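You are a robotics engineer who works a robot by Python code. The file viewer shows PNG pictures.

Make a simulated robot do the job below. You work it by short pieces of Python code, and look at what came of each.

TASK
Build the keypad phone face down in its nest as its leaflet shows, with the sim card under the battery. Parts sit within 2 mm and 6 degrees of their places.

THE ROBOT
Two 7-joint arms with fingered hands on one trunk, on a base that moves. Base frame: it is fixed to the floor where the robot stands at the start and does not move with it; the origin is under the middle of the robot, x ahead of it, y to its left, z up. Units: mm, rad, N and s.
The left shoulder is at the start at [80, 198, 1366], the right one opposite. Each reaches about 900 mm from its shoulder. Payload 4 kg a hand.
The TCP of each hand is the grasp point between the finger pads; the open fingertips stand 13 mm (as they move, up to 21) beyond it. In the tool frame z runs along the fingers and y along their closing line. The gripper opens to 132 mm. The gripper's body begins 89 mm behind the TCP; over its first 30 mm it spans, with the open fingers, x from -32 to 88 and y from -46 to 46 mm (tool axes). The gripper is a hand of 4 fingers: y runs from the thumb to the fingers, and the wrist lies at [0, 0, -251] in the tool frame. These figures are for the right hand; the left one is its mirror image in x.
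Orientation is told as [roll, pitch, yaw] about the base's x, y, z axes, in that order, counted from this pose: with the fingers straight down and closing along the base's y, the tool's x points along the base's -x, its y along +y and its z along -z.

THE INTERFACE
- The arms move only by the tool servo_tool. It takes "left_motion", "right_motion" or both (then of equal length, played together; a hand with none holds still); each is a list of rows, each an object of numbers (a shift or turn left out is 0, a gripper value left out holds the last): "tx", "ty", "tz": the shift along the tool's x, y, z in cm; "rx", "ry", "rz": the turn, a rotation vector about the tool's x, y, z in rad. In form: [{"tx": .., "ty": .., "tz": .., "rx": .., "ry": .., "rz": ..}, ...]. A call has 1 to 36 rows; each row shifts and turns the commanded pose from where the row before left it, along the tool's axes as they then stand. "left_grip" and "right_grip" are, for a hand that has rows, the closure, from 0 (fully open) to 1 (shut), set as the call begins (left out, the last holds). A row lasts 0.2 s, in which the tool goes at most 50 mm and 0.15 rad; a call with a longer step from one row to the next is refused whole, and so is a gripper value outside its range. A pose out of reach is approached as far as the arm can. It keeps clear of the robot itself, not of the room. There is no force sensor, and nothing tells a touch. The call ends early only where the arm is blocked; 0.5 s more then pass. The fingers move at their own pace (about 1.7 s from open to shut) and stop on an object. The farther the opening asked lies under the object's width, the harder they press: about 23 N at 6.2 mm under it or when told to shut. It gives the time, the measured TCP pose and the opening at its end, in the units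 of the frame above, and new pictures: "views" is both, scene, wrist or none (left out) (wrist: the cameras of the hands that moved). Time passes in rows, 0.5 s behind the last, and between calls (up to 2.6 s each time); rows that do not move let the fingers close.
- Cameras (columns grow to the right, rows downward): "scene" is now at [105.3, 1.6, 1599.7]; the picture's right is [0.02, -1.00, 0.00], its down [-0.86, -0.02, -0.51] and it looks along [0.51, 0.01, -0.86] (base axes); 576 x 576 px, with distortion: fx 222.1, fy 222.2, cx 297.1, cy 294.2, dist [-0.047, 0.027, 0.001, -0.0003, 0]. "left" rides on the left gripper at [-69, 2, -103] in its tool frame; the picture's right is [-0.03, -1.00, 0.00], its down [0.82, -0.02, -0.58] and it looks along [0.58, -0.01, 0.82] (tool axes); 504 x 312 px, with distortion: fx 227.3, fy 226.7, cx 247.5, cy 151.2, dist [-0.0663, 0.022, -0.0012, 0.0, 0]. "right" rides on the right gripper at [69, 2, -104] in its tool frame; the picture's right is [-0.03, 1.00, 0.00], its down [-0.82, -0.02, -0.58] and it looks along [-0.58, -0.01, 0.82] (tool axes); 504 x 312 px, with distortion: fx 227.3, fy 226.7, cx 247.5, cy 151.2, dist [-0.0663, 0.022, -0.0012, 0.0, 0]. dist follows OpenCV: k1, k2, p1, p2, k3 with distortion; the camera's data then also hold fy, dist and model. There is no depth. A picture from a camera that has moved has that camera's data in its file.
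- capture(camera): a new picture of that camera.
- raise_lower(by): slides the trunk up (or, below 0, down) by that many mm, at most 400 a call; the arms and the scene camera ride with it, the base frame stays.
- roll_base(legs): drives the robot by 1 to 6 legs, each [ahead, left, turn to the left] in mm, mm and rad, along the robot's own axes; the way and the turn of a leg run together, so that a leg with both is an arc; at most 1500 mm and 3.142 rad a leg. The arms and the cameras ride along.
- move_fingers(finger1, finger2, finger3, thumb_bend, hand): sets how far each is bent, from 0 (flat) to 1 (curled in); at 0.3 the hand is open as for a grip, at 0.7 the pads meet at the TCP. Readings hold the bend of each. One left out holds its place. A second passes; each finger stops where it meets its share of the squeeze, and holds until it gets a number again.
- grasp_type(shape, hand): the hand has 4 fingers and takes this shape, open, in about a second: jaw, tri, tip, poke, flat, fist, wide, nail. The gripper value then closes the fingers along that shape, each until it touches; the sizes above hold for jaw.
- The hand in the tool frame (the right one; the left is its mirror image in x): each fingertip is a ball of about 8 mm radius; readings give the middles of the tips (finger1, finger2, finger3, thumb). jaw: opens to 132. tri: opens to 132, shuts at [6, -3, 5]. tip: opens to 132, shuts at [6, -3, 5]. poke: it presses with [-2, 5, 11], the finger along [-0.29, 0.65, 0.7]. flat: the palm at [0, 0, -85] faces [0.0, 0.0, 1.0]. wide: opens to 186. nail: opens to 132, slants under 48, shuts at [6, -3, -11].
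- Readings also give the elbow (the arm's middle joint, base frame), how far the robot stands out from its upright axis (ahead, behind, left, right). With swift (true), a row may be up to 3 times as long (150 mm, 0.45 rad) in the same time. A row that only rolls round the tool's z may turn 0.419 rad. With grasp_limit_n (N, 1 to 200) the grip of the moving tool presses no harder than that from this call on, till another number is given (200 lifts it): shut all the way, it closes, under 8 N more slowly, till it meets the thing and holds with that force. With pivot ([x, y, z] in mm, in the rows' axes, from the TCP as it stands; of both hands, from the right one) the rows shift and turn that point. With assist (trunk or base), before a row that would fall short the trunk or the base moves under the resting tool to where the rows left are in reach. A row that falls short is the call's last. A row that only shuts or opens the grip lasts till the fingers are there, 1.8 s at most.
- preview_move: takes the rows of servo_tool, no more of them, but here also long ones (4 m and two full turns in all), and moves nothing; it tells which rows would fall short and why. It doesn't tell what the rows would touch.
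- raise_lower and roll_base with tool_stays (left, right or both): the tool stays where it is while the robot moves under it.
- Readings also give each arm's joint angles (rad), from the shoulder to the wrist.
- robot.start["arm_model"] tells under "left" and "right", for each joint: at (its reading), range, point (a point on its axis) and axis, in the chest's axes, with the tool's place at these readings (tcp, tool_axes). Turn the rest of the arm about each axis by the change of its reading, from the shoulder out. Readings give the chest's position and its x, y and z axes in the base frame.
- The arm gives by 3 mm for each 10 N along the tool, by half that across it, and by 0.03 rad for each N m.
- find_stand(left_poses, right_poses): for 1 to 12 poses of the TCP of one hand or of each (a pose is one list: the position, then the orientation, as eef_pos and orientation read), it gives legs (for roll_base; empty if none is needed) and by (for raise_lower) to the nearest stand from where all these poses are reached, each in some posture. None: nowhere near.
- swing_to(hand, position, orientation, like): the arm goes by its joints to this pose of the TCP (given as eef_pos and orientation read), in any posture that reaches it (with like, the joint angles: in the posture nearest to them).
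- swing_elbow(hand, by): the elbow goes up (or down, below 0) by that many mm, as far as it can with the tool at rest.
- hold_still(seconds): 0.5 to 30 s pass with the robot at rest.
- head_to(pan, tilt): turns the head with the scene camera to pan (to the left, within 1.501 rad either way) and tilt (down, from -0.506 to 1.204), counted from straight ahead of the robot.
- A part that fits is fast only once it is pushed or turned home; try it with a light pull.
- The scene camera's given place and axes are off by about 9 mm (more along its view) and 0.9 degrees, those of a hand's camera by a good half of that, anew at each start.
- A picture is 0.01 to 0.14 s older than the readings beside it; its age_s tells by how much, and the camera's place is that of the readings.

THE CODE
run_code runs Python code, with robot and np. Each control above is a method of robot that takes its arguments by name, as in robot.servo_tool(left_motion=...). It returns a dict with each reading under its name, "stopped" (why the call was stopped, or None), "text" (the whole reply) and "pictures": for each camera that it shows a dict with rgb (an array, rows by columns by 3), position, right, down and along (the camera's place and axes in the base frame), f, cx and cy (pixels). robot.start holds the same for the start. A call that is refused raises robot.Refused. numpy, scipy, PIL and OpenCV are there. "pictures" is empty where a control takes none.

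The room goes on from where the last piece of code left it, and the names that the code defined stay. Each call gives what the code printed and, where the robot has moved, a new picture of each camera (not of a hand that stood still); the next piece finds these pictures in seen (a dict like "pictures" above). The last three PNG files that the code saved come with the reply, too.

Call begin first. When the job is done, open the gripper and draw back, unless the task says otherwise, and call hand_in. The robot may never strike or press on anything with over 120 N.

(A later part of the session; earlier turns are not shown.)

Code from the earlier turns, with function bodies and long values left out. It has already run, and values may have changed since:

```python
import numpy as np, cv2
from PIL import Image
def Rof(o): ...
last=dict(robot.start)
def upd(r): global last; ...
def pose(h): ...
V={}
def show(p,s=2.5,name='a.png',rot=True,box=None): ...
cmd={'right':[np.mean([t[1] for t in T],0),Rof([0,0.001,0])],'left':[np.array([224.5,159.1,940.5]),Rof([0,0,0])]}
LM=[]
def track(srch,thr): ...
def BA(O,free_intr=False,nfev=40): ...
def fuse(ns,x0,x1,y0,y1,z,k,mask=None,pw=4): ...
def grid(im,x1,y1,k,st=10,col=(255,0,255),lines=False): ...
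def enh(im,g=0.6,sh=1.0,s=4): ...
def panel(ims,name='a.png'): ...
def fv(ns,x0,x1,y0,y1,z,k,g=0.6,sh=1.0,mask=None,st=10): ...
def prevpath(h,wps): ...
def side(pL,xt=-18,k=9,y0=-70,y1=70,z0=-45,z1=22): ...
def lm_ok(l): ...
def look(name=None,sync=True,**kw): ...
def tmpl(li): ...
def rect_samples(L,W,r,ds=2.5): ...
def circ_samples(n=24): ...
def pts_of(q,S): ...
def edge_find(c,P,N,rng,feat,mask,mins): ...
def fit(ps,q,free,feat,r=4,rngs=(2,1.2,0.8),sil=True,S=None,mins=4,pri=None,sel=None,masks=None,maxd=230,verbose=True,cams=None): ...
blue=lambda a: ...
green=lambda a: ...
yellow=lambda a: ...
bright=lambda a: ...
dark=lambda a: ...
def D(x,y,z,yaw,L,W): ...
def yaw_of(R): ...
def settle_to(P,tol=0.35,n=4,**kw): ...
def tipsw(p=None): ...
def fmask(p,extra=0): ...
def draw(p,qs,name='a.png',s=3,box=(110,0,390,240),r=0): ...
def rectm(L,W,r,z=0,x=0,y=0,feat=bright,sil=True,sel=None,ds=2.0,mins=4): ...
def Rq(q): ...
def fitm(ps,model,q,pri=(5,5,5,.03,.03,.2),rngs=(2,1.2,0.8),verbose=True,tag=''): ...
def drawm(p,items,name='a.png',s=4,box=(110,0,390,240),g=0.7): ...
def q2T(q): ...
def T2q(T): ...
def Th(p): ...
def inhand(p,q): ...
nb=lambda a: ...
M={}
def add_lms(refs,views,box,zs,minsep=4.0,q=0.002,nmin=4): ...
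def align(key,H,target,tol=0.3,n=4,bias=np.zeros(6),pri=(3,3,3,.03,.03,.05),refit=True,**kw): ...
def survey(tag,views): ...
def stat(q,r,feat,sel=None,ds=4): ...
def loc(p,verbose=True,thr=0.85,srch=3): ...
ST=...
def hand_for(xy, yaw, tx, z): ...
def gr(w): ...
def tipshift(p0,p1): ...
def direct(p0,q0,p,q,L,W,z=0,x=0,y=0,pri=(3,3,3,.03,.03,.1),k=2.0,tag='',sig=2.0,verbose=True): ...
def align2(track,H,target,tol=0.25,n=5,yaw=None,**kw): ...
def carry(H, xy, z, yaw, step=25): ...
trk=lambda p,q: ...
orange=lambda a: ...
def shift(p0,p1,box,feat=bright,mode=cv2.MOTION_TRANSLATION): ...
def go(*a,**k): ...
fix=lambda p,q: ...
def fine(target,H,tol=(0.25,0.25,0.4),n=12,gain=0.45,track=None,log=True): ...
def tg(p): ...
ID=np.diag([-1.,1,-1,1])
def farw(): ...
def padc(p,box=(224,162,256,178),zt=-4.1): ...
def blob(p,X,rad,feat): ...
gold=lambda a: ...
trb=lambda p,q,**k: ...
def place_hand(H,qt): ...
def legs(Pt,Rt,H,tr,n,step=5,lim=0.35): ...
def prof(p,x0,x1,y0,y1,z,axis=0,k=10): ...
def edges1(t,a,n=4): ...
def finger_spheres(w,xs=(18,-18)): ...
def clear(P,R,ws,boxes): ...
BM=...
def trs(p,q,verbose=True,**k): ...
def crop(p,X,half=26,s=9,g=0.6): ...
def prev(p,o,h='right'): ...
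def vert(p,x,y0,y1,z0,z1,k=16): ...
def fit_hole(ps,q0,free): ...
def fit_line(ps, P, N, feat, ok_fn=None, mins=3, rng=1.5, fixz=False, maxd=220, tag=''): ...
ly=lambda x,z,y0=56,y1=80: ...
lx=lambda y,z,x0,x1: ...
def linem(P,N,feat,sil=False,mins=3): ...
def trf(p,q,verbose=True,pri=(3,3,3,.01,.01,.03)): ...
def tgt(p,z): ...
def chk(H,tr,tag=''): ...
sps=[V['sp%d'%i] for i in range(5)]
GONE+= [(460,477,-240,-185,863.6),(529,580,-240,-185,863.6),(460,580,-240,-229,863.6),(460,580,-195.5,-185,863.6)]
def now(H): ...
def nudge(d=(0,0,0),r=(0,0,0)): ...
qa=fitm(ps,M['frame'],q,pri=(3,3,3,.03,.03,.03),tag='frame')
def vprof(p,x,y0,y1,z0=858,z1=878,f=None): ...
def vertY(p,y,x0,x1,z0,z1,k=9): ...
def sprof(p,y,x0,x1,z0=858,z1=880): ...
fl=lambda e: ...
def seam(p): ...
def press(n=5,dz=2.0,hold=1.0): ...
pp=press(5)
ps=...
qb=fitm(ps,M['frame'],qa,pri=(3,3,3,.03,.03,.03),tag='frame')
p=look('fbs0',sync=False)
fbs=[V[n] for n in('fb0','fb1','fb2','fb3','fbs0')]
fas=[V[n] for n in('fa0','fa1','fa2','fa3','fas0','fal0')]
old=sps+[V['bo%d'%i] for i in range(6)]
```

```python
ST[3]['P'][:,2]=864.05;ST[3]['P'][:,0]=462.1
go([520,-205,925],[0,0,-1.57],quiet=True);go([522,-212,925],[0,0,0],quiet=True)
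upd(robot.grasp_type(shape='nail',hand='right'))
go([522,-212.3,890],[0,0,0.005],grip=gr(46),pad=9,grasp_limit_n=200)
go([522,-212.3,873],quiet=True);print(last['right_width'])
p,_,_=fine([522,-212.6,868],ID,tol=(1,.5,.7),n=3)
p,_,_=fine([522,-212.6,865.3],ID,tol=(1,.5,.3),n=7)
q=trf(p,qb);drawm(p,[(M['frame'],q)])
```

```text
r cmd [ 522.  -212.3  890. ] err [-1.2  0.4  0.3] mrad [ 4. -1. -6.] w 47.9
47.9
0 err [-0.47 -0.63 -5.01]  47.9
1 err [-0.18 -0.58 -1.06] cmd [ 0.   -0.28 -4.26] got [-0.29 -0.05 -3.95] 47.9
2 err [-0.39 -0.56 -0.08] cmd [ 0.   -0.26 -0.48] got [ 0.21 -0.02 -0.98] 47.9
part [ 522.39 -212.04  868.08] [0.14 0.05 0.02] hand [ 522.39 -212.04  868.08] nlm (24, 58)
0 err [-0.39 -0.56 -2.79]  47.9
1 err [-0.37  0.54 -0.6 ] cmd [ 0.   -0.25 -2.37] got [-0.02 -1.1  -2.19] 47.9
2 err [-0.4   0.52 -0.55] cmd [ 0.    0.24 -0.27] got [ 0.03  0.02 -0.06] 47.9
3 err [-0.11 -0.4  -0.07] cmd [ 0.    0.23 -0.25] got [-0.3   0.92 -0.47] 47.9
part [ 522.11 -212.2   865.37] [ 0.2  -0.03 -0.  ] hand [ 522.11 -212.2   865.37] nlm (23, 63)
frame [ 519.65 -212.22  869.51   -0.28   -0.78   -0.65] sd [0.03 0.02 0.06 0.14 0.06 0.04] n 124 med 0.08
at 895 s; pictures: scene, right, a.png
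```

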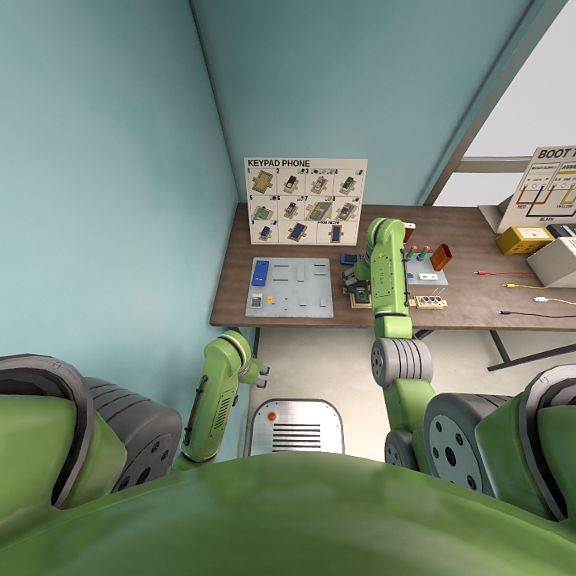

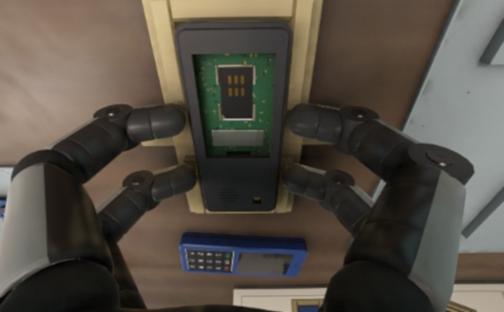

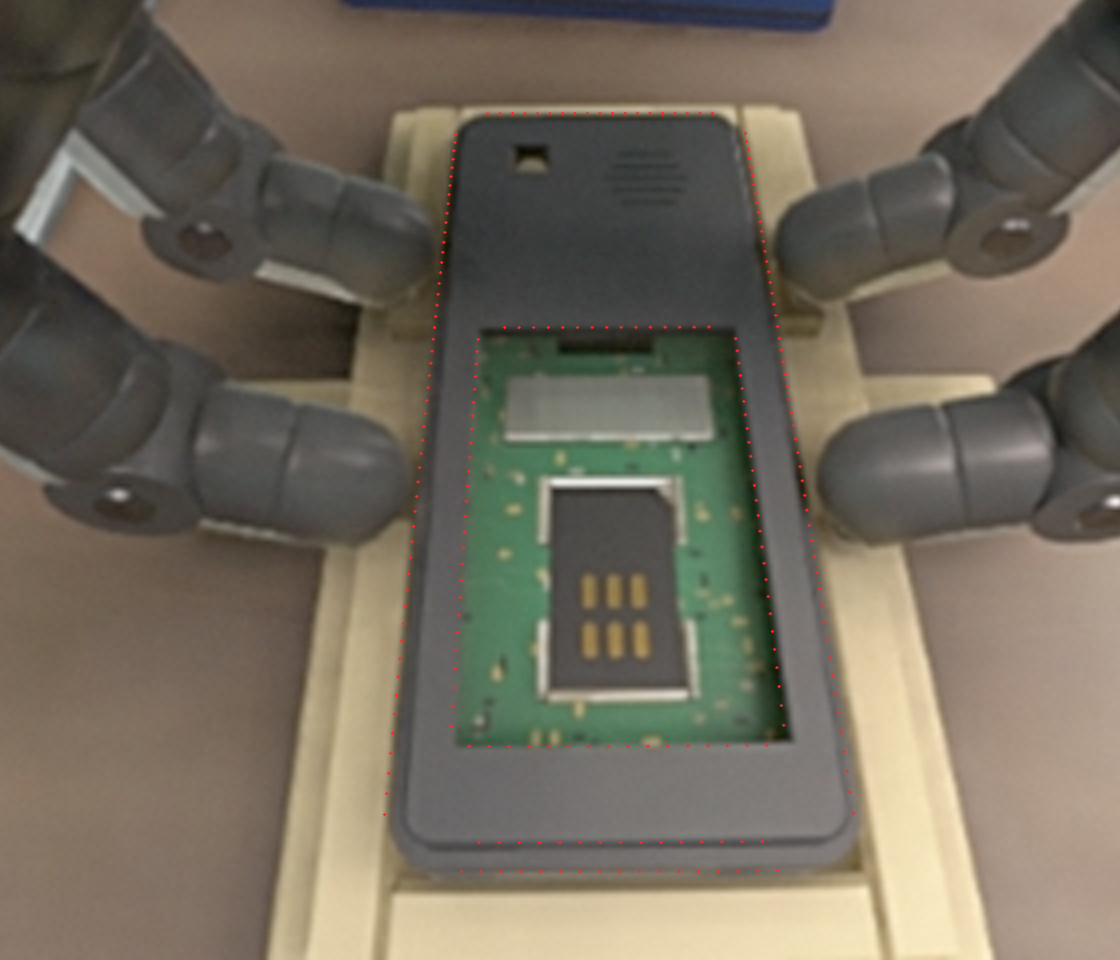

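```python
go(d=[0,0,0],grip=gr(38.3),pad=9,grasp_limit_n=2);p0=look()
def shifts(p0,p1):
    for nme,box in dict(frame_far=(212,186,268,206),frame_near=(186,24,286,48),board=(212,108,266,150),nest=(150,5,176,70),sample=(185,232,300,275)).items():
        g=lambda p:np.log(p['rgb'][box[1]:box[3],box[0]:box[2]].astype(np.float32).mean(2)+10)
        w=np.eye(2,3,dtype=np.float32)
        try: cc,w=cv2.findTransformECC(g(p0),g(p1),w,cv2.MOTION_TRANSLATION,(3,100,1e-6),None,3);print('  ',nme,w[:,2],round(cc,3))
        except Exception as e: print('  ',nme,'fail')
go(d=[0,0,1.7],step=1);p1=look();shifts(p0,p1)
show(p1,4,box=(140,0,340,240))
```

```text
r cmd [ 522.11 -212.2   865.37] err [-1.31  0.4  -0.47] mrad [ 0. -0. -1.] w 41.7
loc v359 (22, 60) med 0.35 0.07 P [ 522.23 -212.48  865.27] o [0.0038, -0.0006, 0.0005] dr [ 0.98 -0.39  0.08] sd [0.04 0.04 0.09]
r cmd [ 522.23 -212.48  866.97] err [-0.23  0.28 -0.27] mrad [ 0. -0. -1.] w 41.7
loc v360 (21, 60) med 0.55 0.10 P [ 522.11 -212.64  866.35] o [0.0037, 0.0001, 0.0003] dr [ 0.41  0.12 -0.7 ] sd [0.04 0.04 0.09]
   frame_far [ 0.01 -0.62] 0.829
   frame_near fail
   board [ 0.32 -0.  ] 0.811
   nest fail
   sample [ 0.31 -1.37] 0.835
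at 899 s; pictures: scene, right, a.png
```

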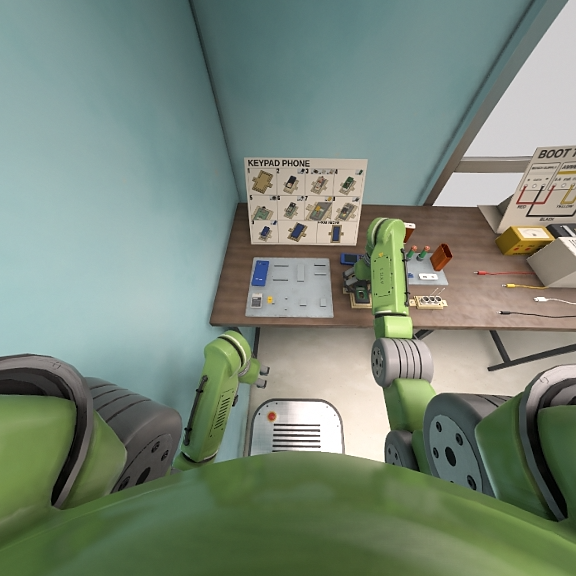

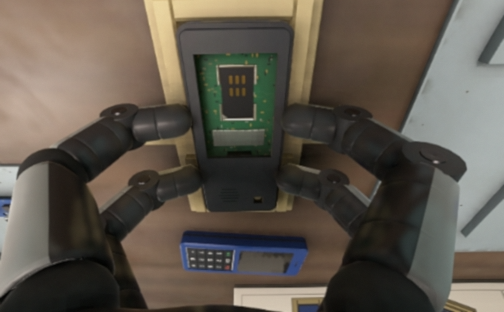

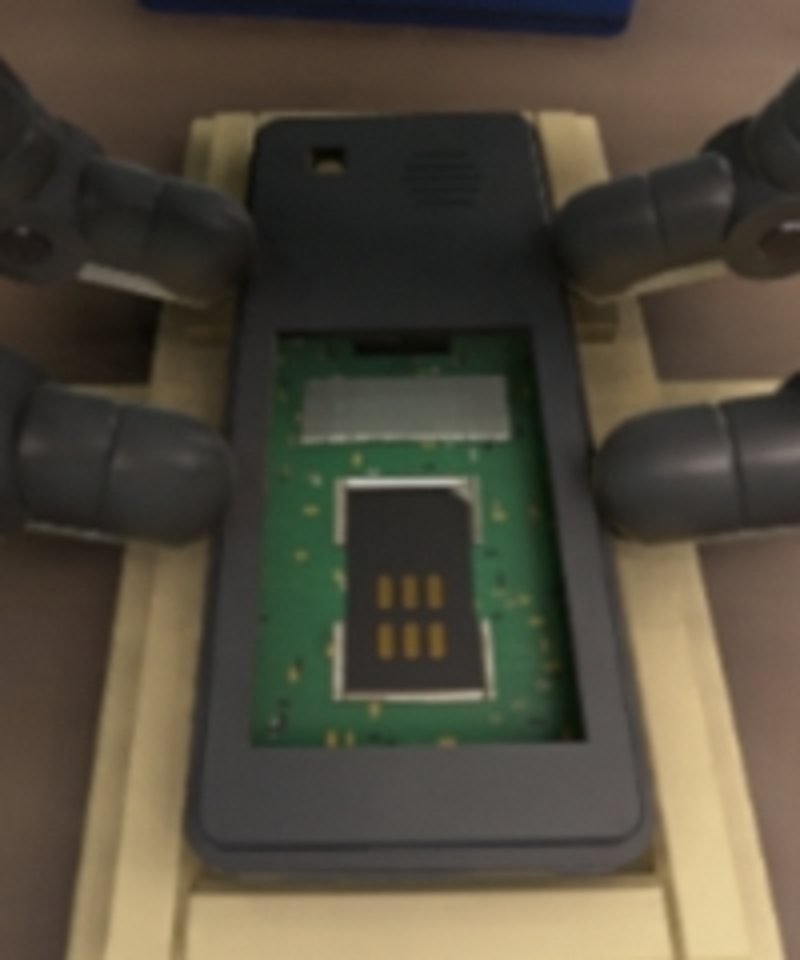

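```python
def shifts(p0,p1):
    for nme,box in dict(frame_far=(216,188,264,206),frame_near=(186,26,286,48),board_shield=(212,124,266,148),simholder=(216,62,258,120),nest=(148,8,172,70),nest_far=(280,160,296,214),sample=(185,232,300,275)).items(): print('  ',nme,shift(p0,p1,box))
shifts(p0,p1)
go(d=[0,0,1.5],step=1);p2=look();shifts(p0,p2)
panel([np.array(Image.fromarray(enh(pp['rgb'],0.7,0.5,1.5)).crop((160,0,320,230)).resize((560,805),Image.BICUBIC).rotate(180)) for pp in(p0,p2)])
```

```text
frame_far [ 0.04 -0.6   0.98]
   frame_near [-0.31  0.06  1.  ]
   board_shield [ 0.44 -0.07  0.99]
   simholder [ 0.4  -0.19  0.99]
   nest [ 0.38 -4.31  1.  ]
   nest_far [-0.17 -1.07  0.99]
   sample [ 0.33 -1.3   0.98]
r cmd [ 522.11 -212.64  867.85] err [-0.31  0.44 -1.05] mrad [ 0. -1. -1.] w 41.7
loc v361 (22, 59) med 1.36 0.08 P [ 522.11 -212.78  867.96] o [0.003, 0.0002, 0.0001] dr [ 0.25 -0.72  0.1 ] sd [0.04 0.04 0.09]
   frame_far [ 0.12 -0.99  0.98]
   frame_near [0.1  0.15 1.  ]
   board_shield [ 0.58 -0.13  0.99]
   simholder [ 0.46 -0.24  0.99]
   nest [ 1.36 -7.13  0.99]
   nest_far [-0.19 -2.36  0.97]
   sample [ 0.69 -2.96  0.98]
at 900 s; pictures: scene, a.png
```

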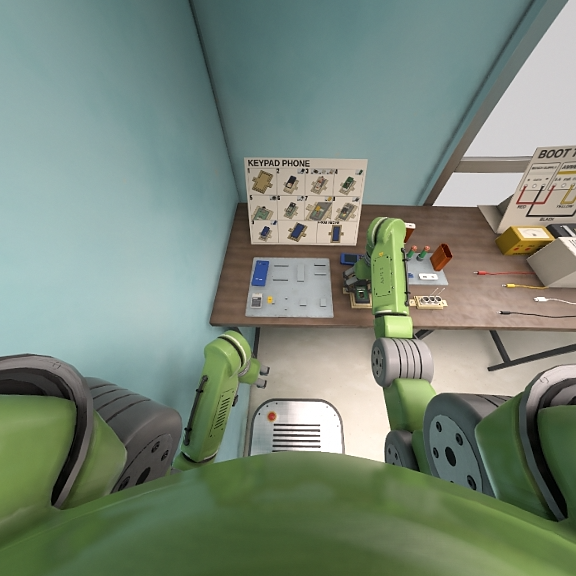

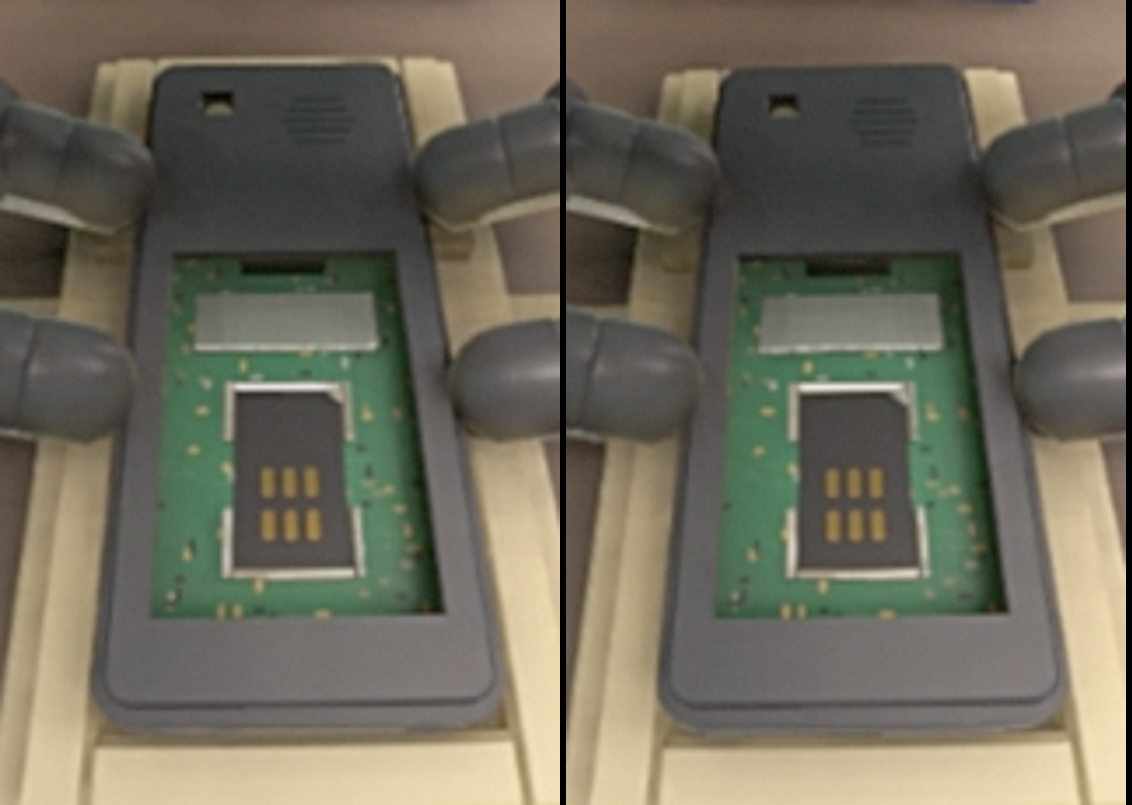

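```python
go(d=[0,0,-2.9],step=1);p3=look();shifts(p0,p3)
go(d=[0,0,0],grip=gr(46),pad=7,quiet=True);print(last['right_width'])
go(d=[0,0,30],step=4,quiet=True,grasp_limit_n=200)
upd(robot.grasp_type(shape='wide',hand='right'))
GONE.append((460,580,-240,-185,863.6))
ps=survey('fc',[([560,-213,892],[0,0.1,0]),([535,-175,892],[0,0.1,0]),([535,-245,894],[0,0.1,0]),([520,-213,892],[0,0.1,0]),([480,-213,892],[0,0.1,0])])
qc=fitm(ps,M['frame'],qb,pri=(3,3,3,.03,.03,.03),tag='frame')
panel([fv([p['name'] for p in ps],458,535,-242,-183,865,13)])
```

```text
r cmd [ 522.11 -212.78  865.06] err [-0.31  0.08 -0.16] mrad [ 1. -1.  1.] w 41.7
loc v362 (20, 61) med 0.45 0.05 P [ 522.04 -212.61  865.48] o [0.0039, 0.0002, 0.0008] dr [ 0.38 -0.33  0.42] sd [0.04 0.04 0.09]
   frame_far [ 0.11 -0.29  0.99]
   frame_near [-0.09  0.07  1.  ]
   board_shield [0.5  0.05 0.99]
   simholder [ 0.37 -0.06  1.  ]
   nest [ 0.16 -1.16  1.  ]
   nest_far [-0.01 -0.16  1.  ]
   sample [ 0.2  -0.12  1.  ]
48.1
loc fc0 (53, 82) med 0.38 0.04 P [ 559.47 -212.41  891.7 ] o [0.0018, 0.1009, 0.0005] dr [-0.37 -0.59  0.49] sd [0.05 0.04 0.07]
loc fc1 (49, 72) med 0.35 0.06 P [ 534.2  -174.77  891.32] o [-0.0005, 0.1017, 0.0001] dr [0.15 0.31 0.18] sd [0.06 0.05 0.09]
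loc fc2 (44, 94) med 0.29 0.07 P [ 534.5  -244.66  893.65] o [0.0015, 0.1009, 0.0008] dr [ 0.89 -0.91 -0.06] sd [0.06 0.04 0.08]
loc fc3 (44, 125) med 0.36 0.11 P [ 519.27 -213.36  891.95] o [0.0003, 0.1019, 0.0004] dr [ 0.8   0.28 -0.35] sd [0.05 0.04 0.07]
loc fc4 (33, 118) med 0.42 0.07 P [ 479.65 -212.67  892.76] o [0.0007, 0.1022, 0.0004] dr [ 0.64 -1.05  0.26] sd [0.05 0.05 0.09]
frame [ 519.07 -212.28  869.7    -0.16   -0.03   -0.1 ] sd [0.03 0.01 0.03 0.1  0.04 0.02] n 557 med 0.10
at 915 s; pictures: scene, right, a.png
```

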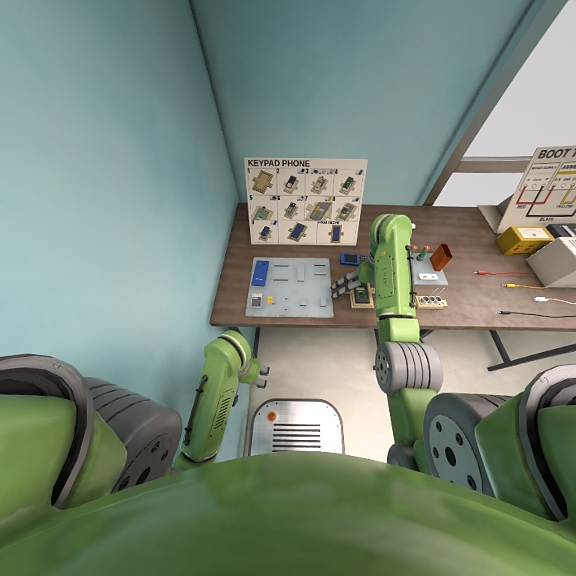

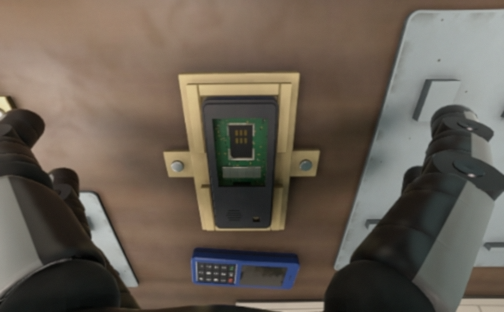

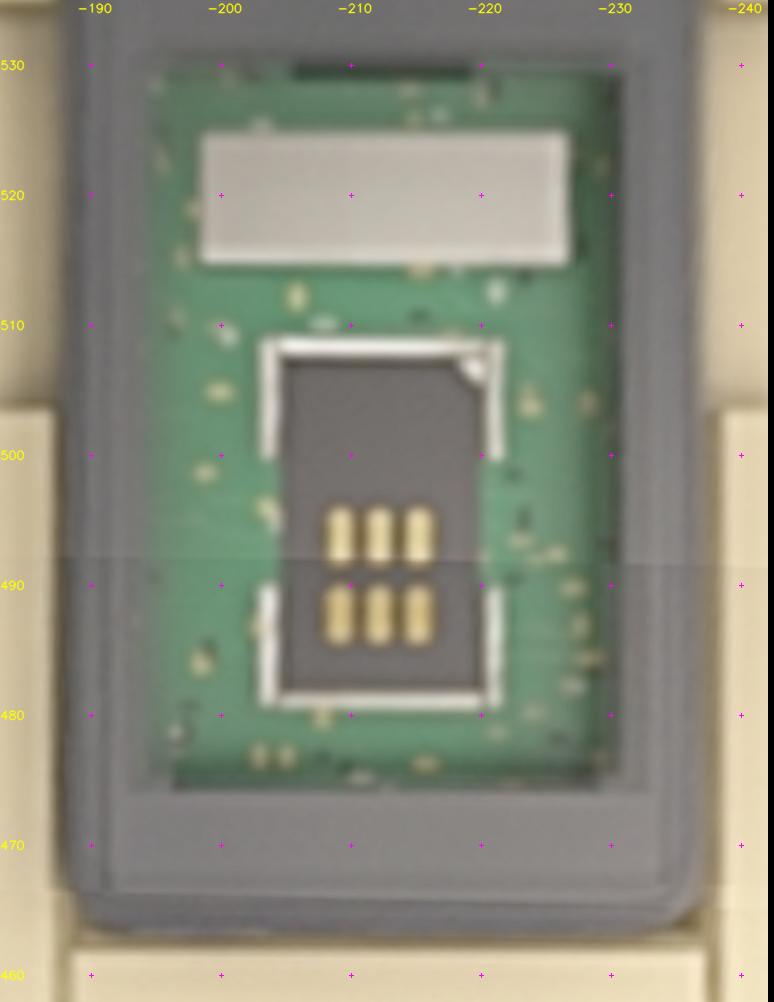

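```python
fcs=[V['fc%d'%i] for i in range(5)]
GONE.pop();GONE[:]=[g for g in GONE if g[0] not in(460,529)]
for l in LM:
    X=l['X']
    if 460<X[0]<580 and -238<X[1]<-187 and X[2]>863.6: l['n']=0
n0=len(LM);add_lms(['fc3','fc4','fc0'],['fc%d'%i for i in range(5)],(477,527,-228,-197),[864.7,865.5]);BL=(n0,len(LM))
print(np.array([l['X'] for l in LM[n0:]]))
E={}
E['lo']=fit_line(fcs,lx(-203.1,865.5,482,489)+lx(-203.1,865.5,501,508),(0,1,0),bright,lambda s:s<0.03,tag='left outer',rng=1)
E['li']=fit_line(fcs,lx(-204.4,865.5,483,489)+lx(-204.4,865.5,501,506),(0,-1,0),bright,lambda s:s<0.03,tag='left inner',rng=1)
E['ri']=fit_line(fcs,lx(-220.4,865.5,483,489)+lx(-220.4,865.5,501,504),(0,1,0),bright,lambda s:s<0.03,tag='right inner',rng=1)
E['ro']=fit_line(fcs,lx(-221.6,865.5,482,489)+lx(-221.6,865.5,501,508),(0,-1,0),bright,lambda s:s<0.03,tag='right outer',rng=1)
E['ni']=fit_line(fcs,ly(481.8,865.5,-218,-205),(1,0,0),bright,lambda s:s<0.03,tag='near inner',rng=1)
E['fo']=fit_line(fcs,ly(509,865.5,-218,-205),(1,0,0),bright,lambda s:s<0.03,tag='far outer',rng=1)
bx={k:v for k,v in BM.items() if k!='frame'}
for yaw,tx,xy in((2.3-90,18,(477.85,101.5)),(2.3,18,(483.5,100.3))):
    y=np.radians(yaw);P=hand_for(xy,y,tx,851.8);print(yaw,P,clear(P,Rof([0,0,y]),[(28,28),(24,24),(19,19)] if yaw<0 else [(18,18),(9.5,9.5)],bx))
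```

```text
new 24
[[ 506.39 -204.56  865.14]
 [ 482.43 -205.79  865.15]
 [ 515.54 -225.21  865.43]
 [ 486.2  -214.53  865.35]
 [ 489.24 -211.12  864.54]
 [ 523.06 -224.93  865.77]
 [ 515.82 -198.73  865.42]
 [ 506.91 -217.7   865.24]
 [ 495.23 -211.25  864.54]
 [ 489.22 -203.45  864.92]
 [ 512.77 -222.01  865.42]
 [ 513.02 -205.75  865.27]
 [ 489.1  -221.8   864.86]
 [ 495.84 -203.94  864.19]
 [ 509.04 -201.41  865.13]
 [ 523.31 -199.88  865.8 ]
 [ 505.03 -199.58  865.19]
 [ 498.75 -221.66  865.05]
 [ 484.1  -198.34  864.96]
 [ 503.52 -223.77  865.44]
 [ 501.84 -203.36  864.62]
 [ 498.77 -199.05  864.76]
 [ 510.3  -215.28  864.97]
 [ 491.24 -215.43  864.62]]
left outer [ 494.5  -203.06  865.19] sd [0.1  0.73] [('fc0', -0.03, 0.01), ('fc2', -0.26, -0.0), ('fc3', -0.03, 0.04), ('fc4', -0.03, -0.06)]
left inner [ 494.   -204.3   864.54] sd [0.13 0.72] [('fc0', 0.02, -0.15), ('fc1', -0.26, -0.01), ('fc3', 0.02, 0.02), ('fc4', 0.02, 0.2)]
right inner [ 491.8  -220.44  865.5 ] sd [0.42 3.  ] [('fc2', -0.13, -0.0)]
right outer [ 494.5  -221.63  865.12] sd [0.17 0.66] [('fc0', -0.11, -0.07), ('fc1', -0.39, -0.0), ('fc3', -0.1, -0.0), ('fc4', -0.11, 0.16)]
near inner [ 481.61 -212.    865.95] sd [0.14 0.52] [('fc1', -0.03, -0.14), ('fc2', -0.03, 0.02), ('fc3', -0.14, 0.09), ('fc4', -0.43, -0.02)]
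far outer [ 508.73 -212.    866.2 ] sd [0.14 0.4 ] [('fc0', -0.05, 0.05), ('fc1', -0.23, -0.07), ('fc2', -0.23, -0.04), ('fc3', -0.34, 0.02), ('fc4', -0.63, 0.03)]
-87.7 [478.57  83.51 851.8 ] (np.float64(2.1), 'B')
2.3 [501.49 101.02 851.8 ] (np.float64(-7.7), 'batt')
at 915 s; pictures: none, as the robot has not moved
```

```python
go([490,-200,925],[0,0,0],quiet=True)
upd(robot.grasp_type(shape='nail',hand='right'))
go([480,-60,925],[0,0,-0.8],grip=gr(27),quiet=True,grasp_limit_n=200)
ys=np.radians(2.3-90)
print(prev(hand_for((477.85,101.3),ys,18,851),[0,0,ys]))
go(hand_for((477.85,101.3),ys,18,890),[0,0,ys]);go(hand_for((477.85,101.3),ys,18,872))
print(last['right_fingertips'],last['right_joint angles'])
M['sim']=[rectm(25,15,3,feat=yellow,sil=False,ds=1.5)]
qsim=np.array([477.85,100.1,855.1,0,0,np.radians(2.3)])
p=look();q=fitm([p],M['sim'],qsim,pri=(3,3,.01,.001,.001,.1),tag='sim');drawm(p,[(M['sim'],q)])
```

```text
every row is in reach
right fingertips at the last pose, as now bent (base frame): [[497.0, 103.0, 861.0], [499.0, 67.0, 861.0], [457.0, 65.0, 861.0], [453.0, 102.0, 861.0]]
r cmd [478.57  83.31 890.  ] err [-1.97  1.59  0.4 ] mrad [-1.  1.  5.] w 28.4
r cmd [478.57  83.31 872.  ] err [-1.47 -0.21 -0.5 ] mrad [-1.  1.  5.] w 28.4
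[[17.7, 22.2, -10.1], [-17.7, 22.3, -10.4], [-17.5, -21.1, -11.5], [18.8, -23.4, -11.2]] [-0.616, 0.154, 0.894, 0.913, 2.105, 2.567, 2.677]
loc v368 (15, 8) med 0.26 0.09 P [476.82  83.26 872.26] o [-0.0019, -0.0011, -1.527] dr [-0.4  -0.15  0.38] sd [0.05 0.05 0.12]
sim [477.73 100.36 855.1   -0.02   0.     2.1 ] sd [0.04 0.04 0.01 0.06 0.06 0.31] n 40 med 0.11
at 923 s; pictures: scene, right, a.png
```

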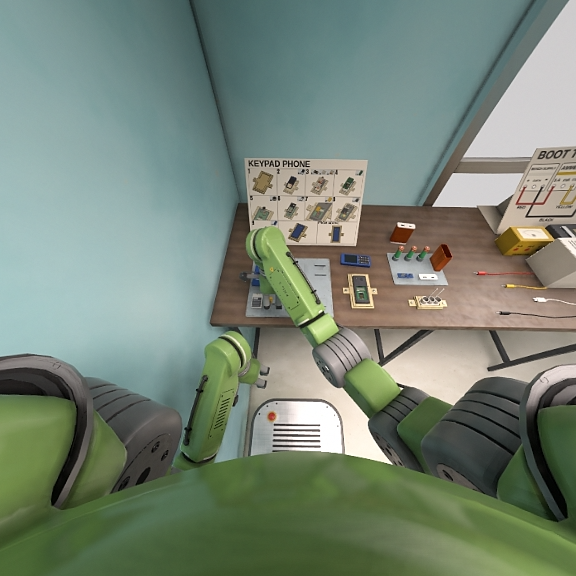

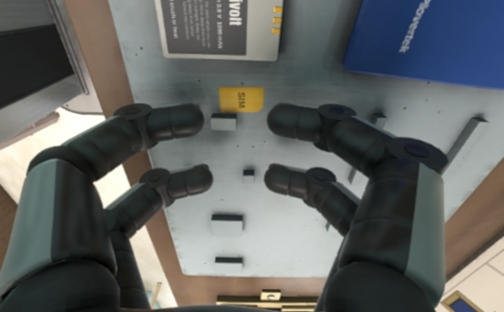

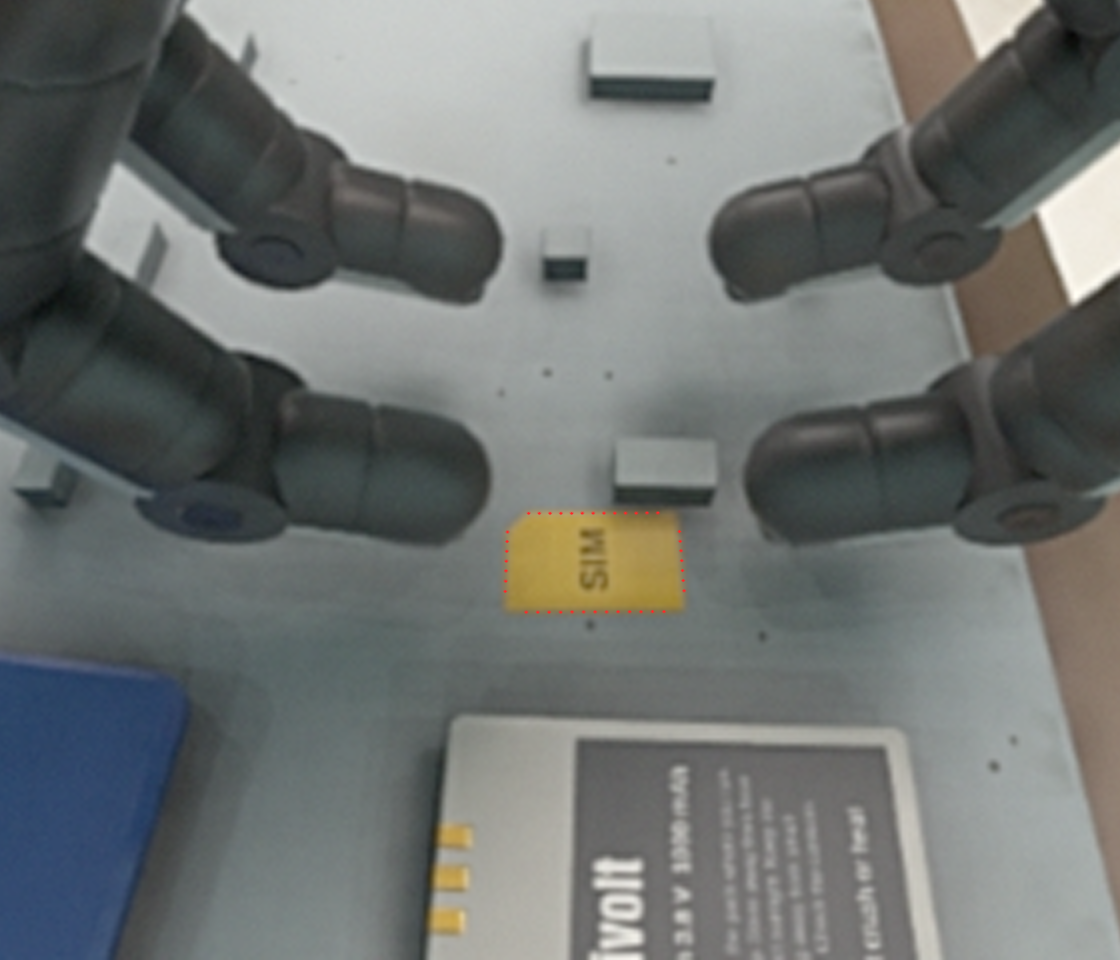

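```python
def simq(p,q0=None): return fitm([p],M['sim'],qsim if q0 is None else q0,pri=(3,3,.01,.001,.001,.1),rngs=(1.5,.9),verbose=False)
def tg(p,z):
    q=simq(p);y=yaw_of(p['est'][1]);return hand_for((q[0]+0.4,q[1]+0.6),y,18.4,z)
p,_,_=fine(lambda p:tg(p,862),ID,tol=(.6,.6,.7),n=3)
p,_,_=fine(lambda p:tg(p,855.5),ID,tol=(.45,.45,.6),n=5)
q=simq(p);print(q,inhand(p,q)[:3,3],last['right_fingertips']);drawm(p,[(M['sim'],q)],s=7,box=(160,70,320,210))
```

```text
0 err [  2.16  -0.7  -10.27]  28.4
1 err [-0.07 -0.75 -1.17] cmd [ 1.84 -0.31 -8.73] got [ 2.3   0.09 -9.1 ] 28.4
2 err [ 0.07 -0.45 -0.42] cmd [ 0.   -0.34 -0.53] got [-0.13 -0.33 -0.75] 28.4
part [478.98  83.03 862.42] [ -0.05  -0.01 -87.49] hand [478.98  83.03 862.42] nlm (14, 7)
0 err [ 0.04 -0.47 -6.94]  28.4
1 err [ 0.25 -0.78 -0.74] cmd [ 0.   -0.21 -5.9 ] got [-0.33  0.36 -6.2 ] 28.4
2 err [ 0.28 -0.77 -0.77] cmd [ 0.   -0.35 -0.33] got [ 0.01 -0.01  0.03] 28.4
3 err [-0.22 -0.11 -0.65] cmd [ 0.13 -0.35 -0.35] got [ 0.64 -0.74 -0.12] 28.4
4 err [-0.21 -0.1  -0.66] cmd [ 0.    0.   -0.29] got [-0.04  0.02  0.  ] 28.4
part [479.27  82.65 856.16] [ -0.1    0.01 -87.49] hand [479.27  82.65 856.16] nlm (14, 7)
[477.85 100.34 855.1   -0.     0.     0.03] [17.73 -0.63  1.06] [[17.7, 22.2, -10.1], [-17.7, 22.3, -10.4], [-17.5, -21.1, -11.5], [18.8, -23.4, -11.2]]
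at 930 s; pictures: scene, right, a.png
```

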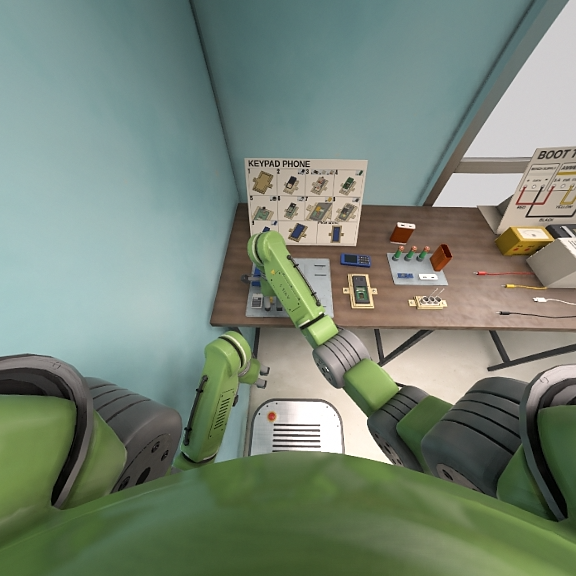

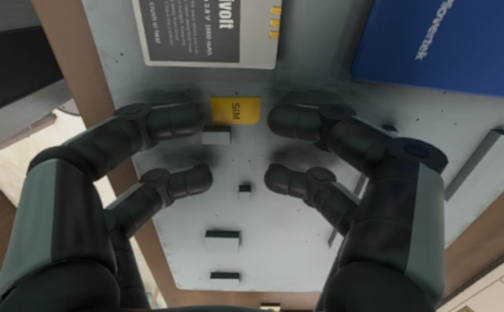

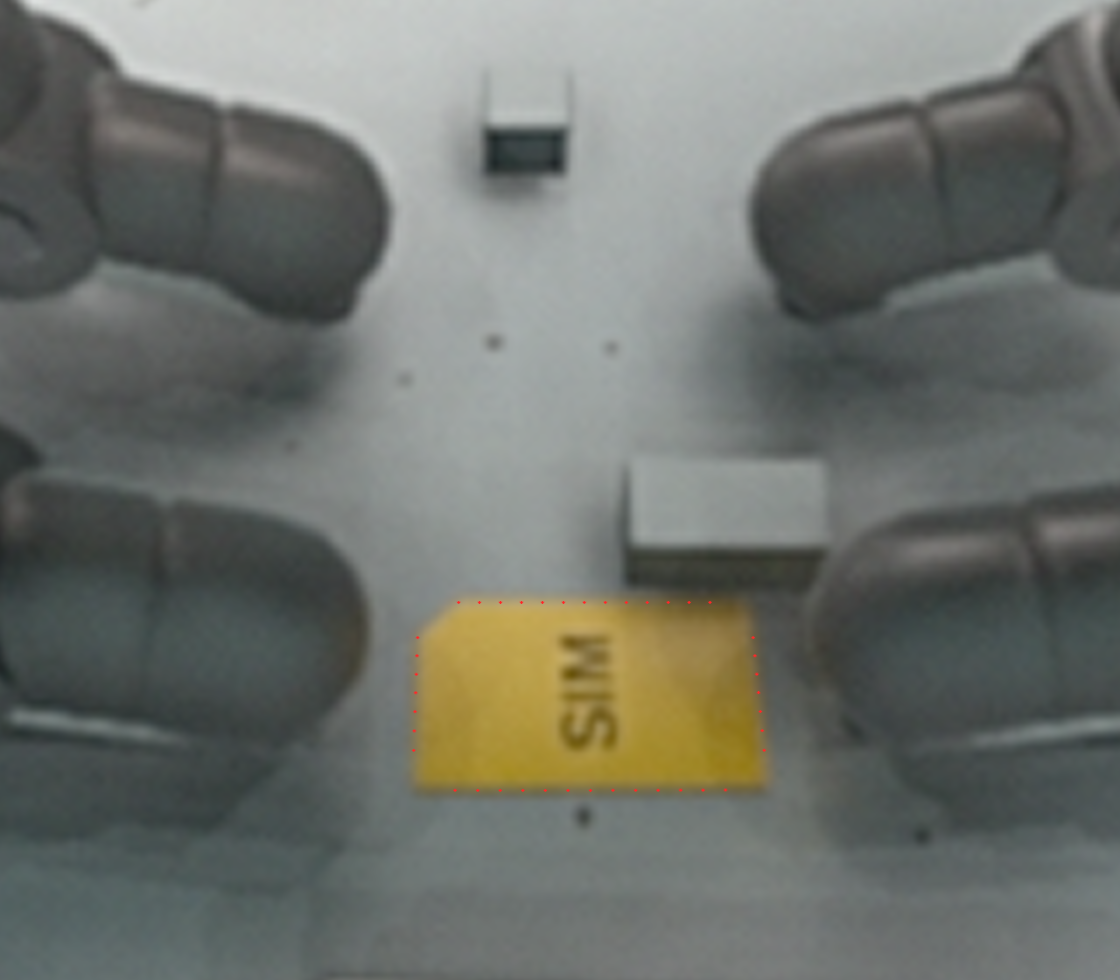

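```python
pa=p
go(d=[0,0,-2.2],step=1,quiet=True);p=look();print(last['right_fingertips'])
for i in range(3):
    go(d=[0,0,-0.9],step=1,quiet=True);p=look();print(last['right_eef_pos'],last['right_fingertips'])
q=simq(p);print(q,inhand(p,q)[:3,3]);drawm(p,[(M['sim'],q)],s=7,box=(160,70,320,210))
```

```text
loc v377 (13, 8) med 0.45 0.05 P [479.07  82.96 853.62] o [-0.0011, -0.0011, -1.5267] dr [ 0.21 -0.32  0.4 ] sd [0.05 0.05 0.1 ]
[[17.7, 22.2, -10.1], [-17.7, 22.3, -10.4], [-17.5, -21.1, -11.5], [18.8, -23.4, -11.2]]
loc v378 (12, 8) med 0.45 0.09 P [478.96  82.66 852.93] o [-0.0017, -0.0007, -1.527] dr [-0.58 -0.59 -0.77] sd [0.05 0.06 0.1 ]
[479.9, 83.0, 853.9] [[17.7, 22.2, -10.1], [-17.7, 22.3, -10.4], [-17.5, -21.1, -11.5], [18.8, -23.4, -11.2]]
loc v379 (11, 8) med 0.45 0.05 P [478.84  82.34 852.16] o [-0.0011, -0.0004, -1.527] dr [-0.88  0.13 -0.14] sd [0.05 0.05 0.1 ]
[479.6, 81.8, 851.7] [[17.7, 22.2, -10.1], [-17.7, 22.3, -10.4], [-17.5, -21.1, -11.5], [18.8, -23.4, -11.2]]
loc v380 (12, 6) med 0.48 0.07 P [478.83  82.95 851.15] o [-0.0009, 0.0002, -1.527] dr [-0.52  0.05  0.13] sd [0.05 0.05 0.1 ]
[479.8, 83.8, 850.2] [[17.7, 22.2, -10.1], [-17.7, 22.3, -10.4], [-17.5, -21.1, -11.5], [18.0, -21.9, -10.9]]
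[477.92 100.21 855.1   -0.     0.     0.04] [17.28 -0.15 -3.95]
at 934 s; pictures: scene, right, a.png
```

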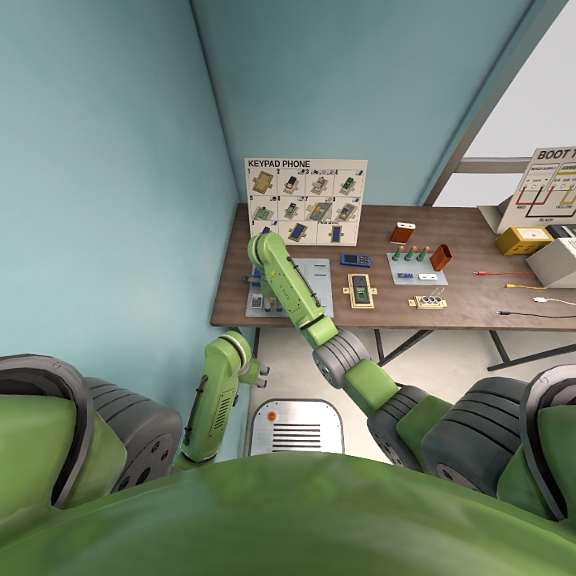

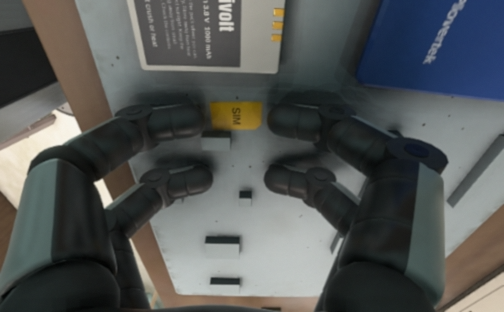

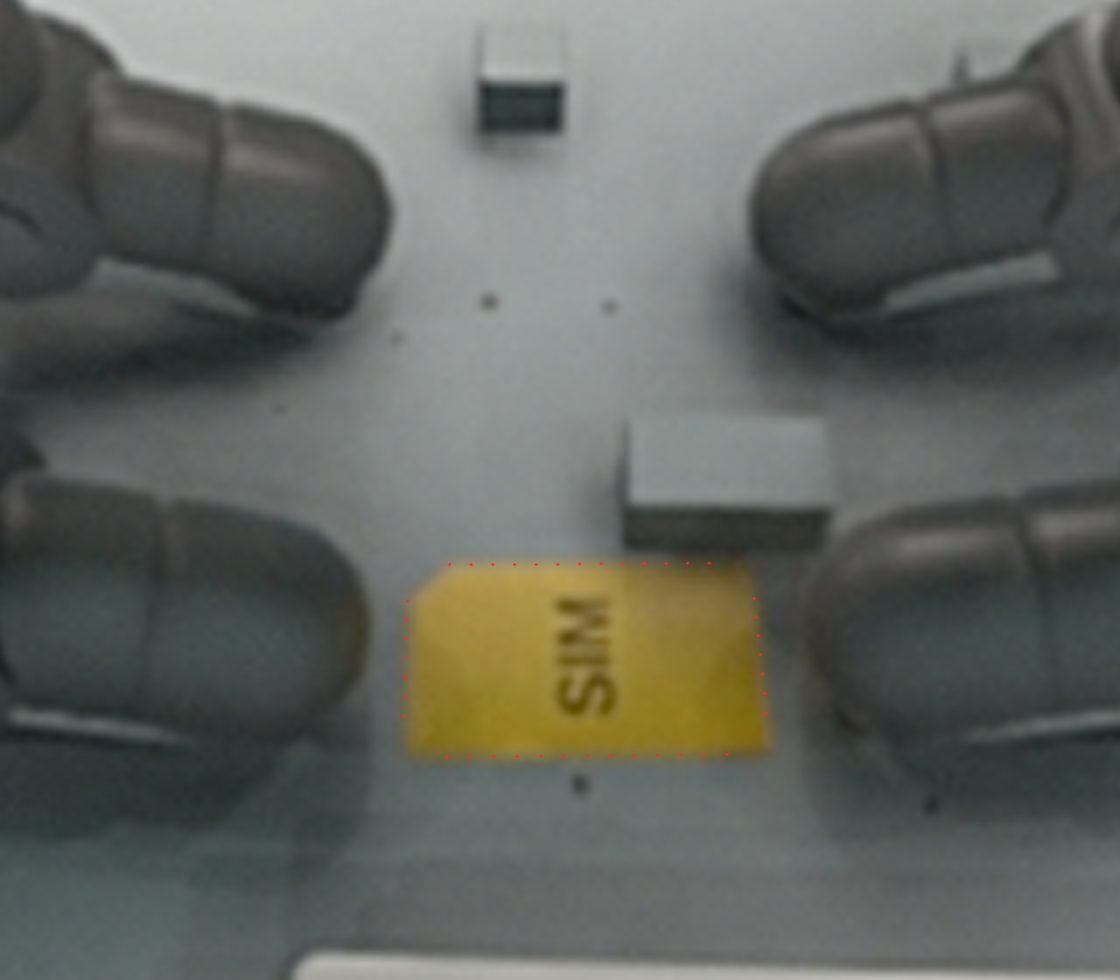

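```python
def tsh(p0,p1):
    out=[]
    for nme,box in dict(thumb=(160,104,196,136),f1=(276,106,312,138),f3=(172,170,206,194),f2=(270,170,304,194)).items(): out.append((nme,np.round(shift(p0,p1,box),2).tolist()))
    print(out)
for n in('v377','v378','v379','v380'): tsh(pa,V[n])
```

```text
[('thumb', [-0.29, 0.07, 0.97]), ('f1', [-0.15, -0.06, 0.99]), ('f3', [-0.16, -0.15, 0.99]), ('f2', [-0.23, -0.23, 0.99])]
[('thumb', [-0.3, 0.11, 0.96]), ('f1', [0.02, -0.0, 0.99]), ('f3', [-0.22, -0.17, 0.99]), ('f2', [-0.16, -0.24, 0.99])]
[('thumb', [-0.47, 0.11, 0.94]), ('f1', [0.08, 0.02, 0.98]), ('f3', [-0.29, -0.19, 0.98]), ('f2', [-0.21, -0.24, 0.99])]
[('thumb', [0.31, 0.9, 0.91]), ('f1', [0.18, 0.15, 0.97]), ('f3', [-0.25, -0.05, 0.98]), ('f2', [-0.44, 0.01, 0.99])]
at 934 s; pictures: none, as the robot has not moved
```

```python
go(d=[0,0,-0.6],step=1,quiet=True);p=look();tsh(pa,p)
go(d=[0,0,0],grip=gr(15.5),pad=8,grasp_limit_n=3);print(last['right_fingertips'])
p=look();q=simq(p,q);print(q,inhand(p,q)[:3,3]);drawm(p,[(M['sim'],q)],s=7,box=(160,70,320,210))
```

```text
loc v381 (11, 6) med 0.47 0.08 P [479.51  82.68 851.54] o [-0.0001, -0.0004, -1.5269] dr [-0.17  0.46 -0.  ] sd [0.05 0.06 0.1 ]
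[('thumb', [1.19, -0.17, 0.92]), ('f1', [-0.18, 0.19, 0.97]), ('f3', [0.0, -0.49, 0.97]), ('f2', [-0.15, -0.41, 0.99])]
r cmd [479.51  82.68 851.54] err [ 0.59 -0.08 -0.14] mrad [1. 1. 1.] w 18.2
[[18.4, 17.5, -11.2], [-18.2, 14.3, -11.9], [-17.7, -14.4, -12.6], [19.0, -18.7, -11.0]]
loc v382 (10, 5) med 0.54 0.03 P [479.58  82.42 850.82] o [-0.0005, 0.001, -1.5266] dr [-0.14  0.04 -0.23] sd [0.06 0.06 0.1 ]
[477.93 100.19 855.1   -0.     0.     0.04] [17.83 -0.87 -4.27]
at 937 s; pictures: scene, right, a.png
```

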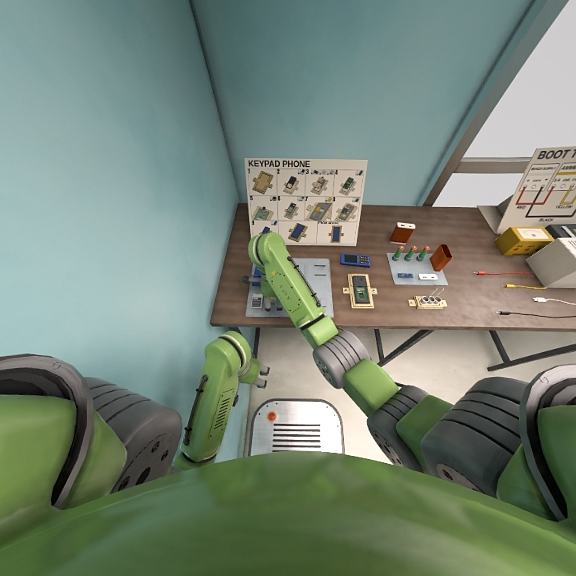

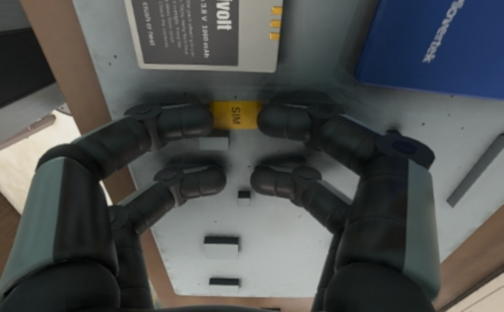

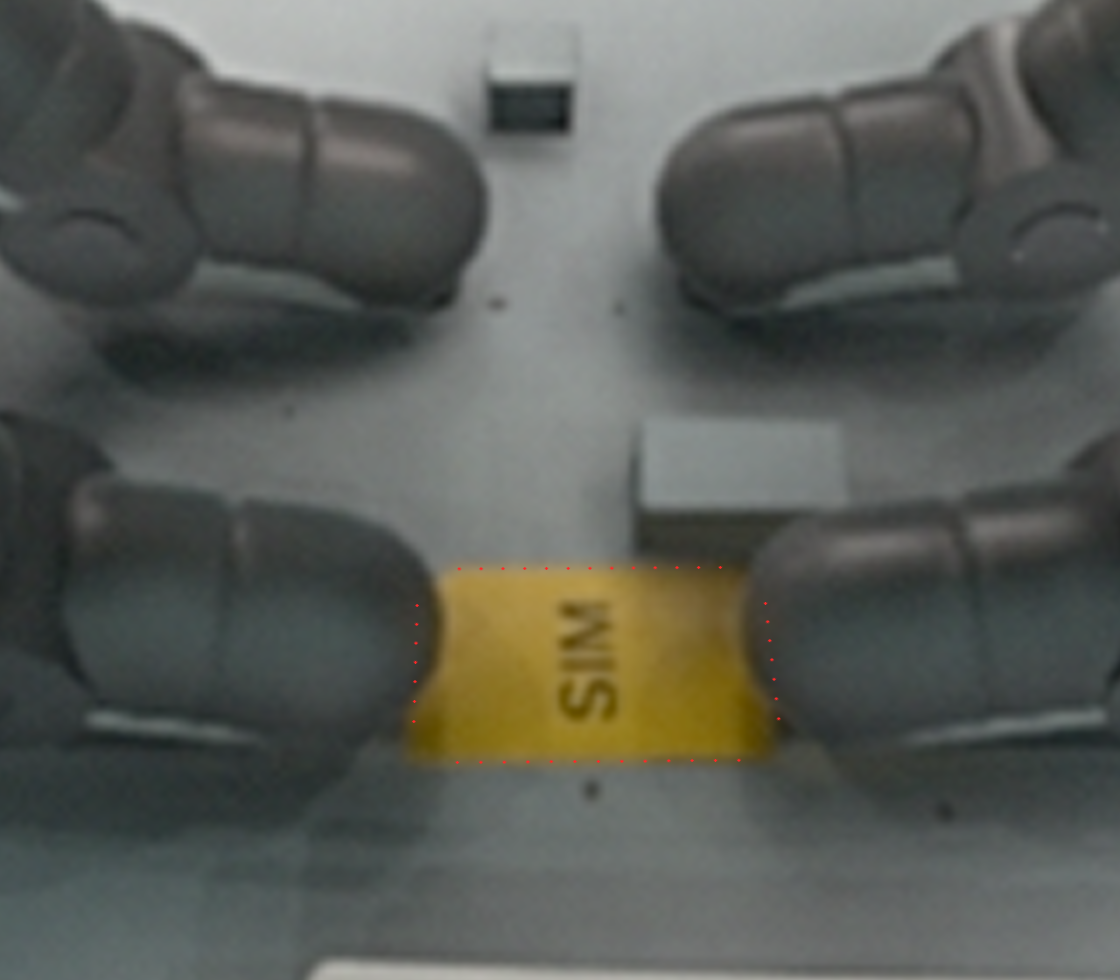

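```python
pg=p
go(d=[0,0,4.5],step=1.5);print(last['right_fingertips'])
p=look();print(shift(pg,p,(222,100,250,130)))
drawm(p,[],s=7,box=(160,70,320,210))
```

```text
r cmd [479.58  82.42 855.32] err [-0.38  0.58 -0.92] mrad [-2.  0.  1.] w 16.2
[[17.8, 15.8, -10.4], [-17.6, 15.3, -10.5], [-18.0, -15.4, -11.4], [18.9, -15.6, -11.5]]
loc v383 (10, 6) med 0.47 0.08 P [479.27  82.45 854.7 ] o [-0.0016, -0.001, -1.5268] dr [-0.58 -0.62  0.28] sd [0.06 0.06 0.1 ]
[-0.27 -3.24  0.95]
at 939 s; pictures: scene, right, a.png
```

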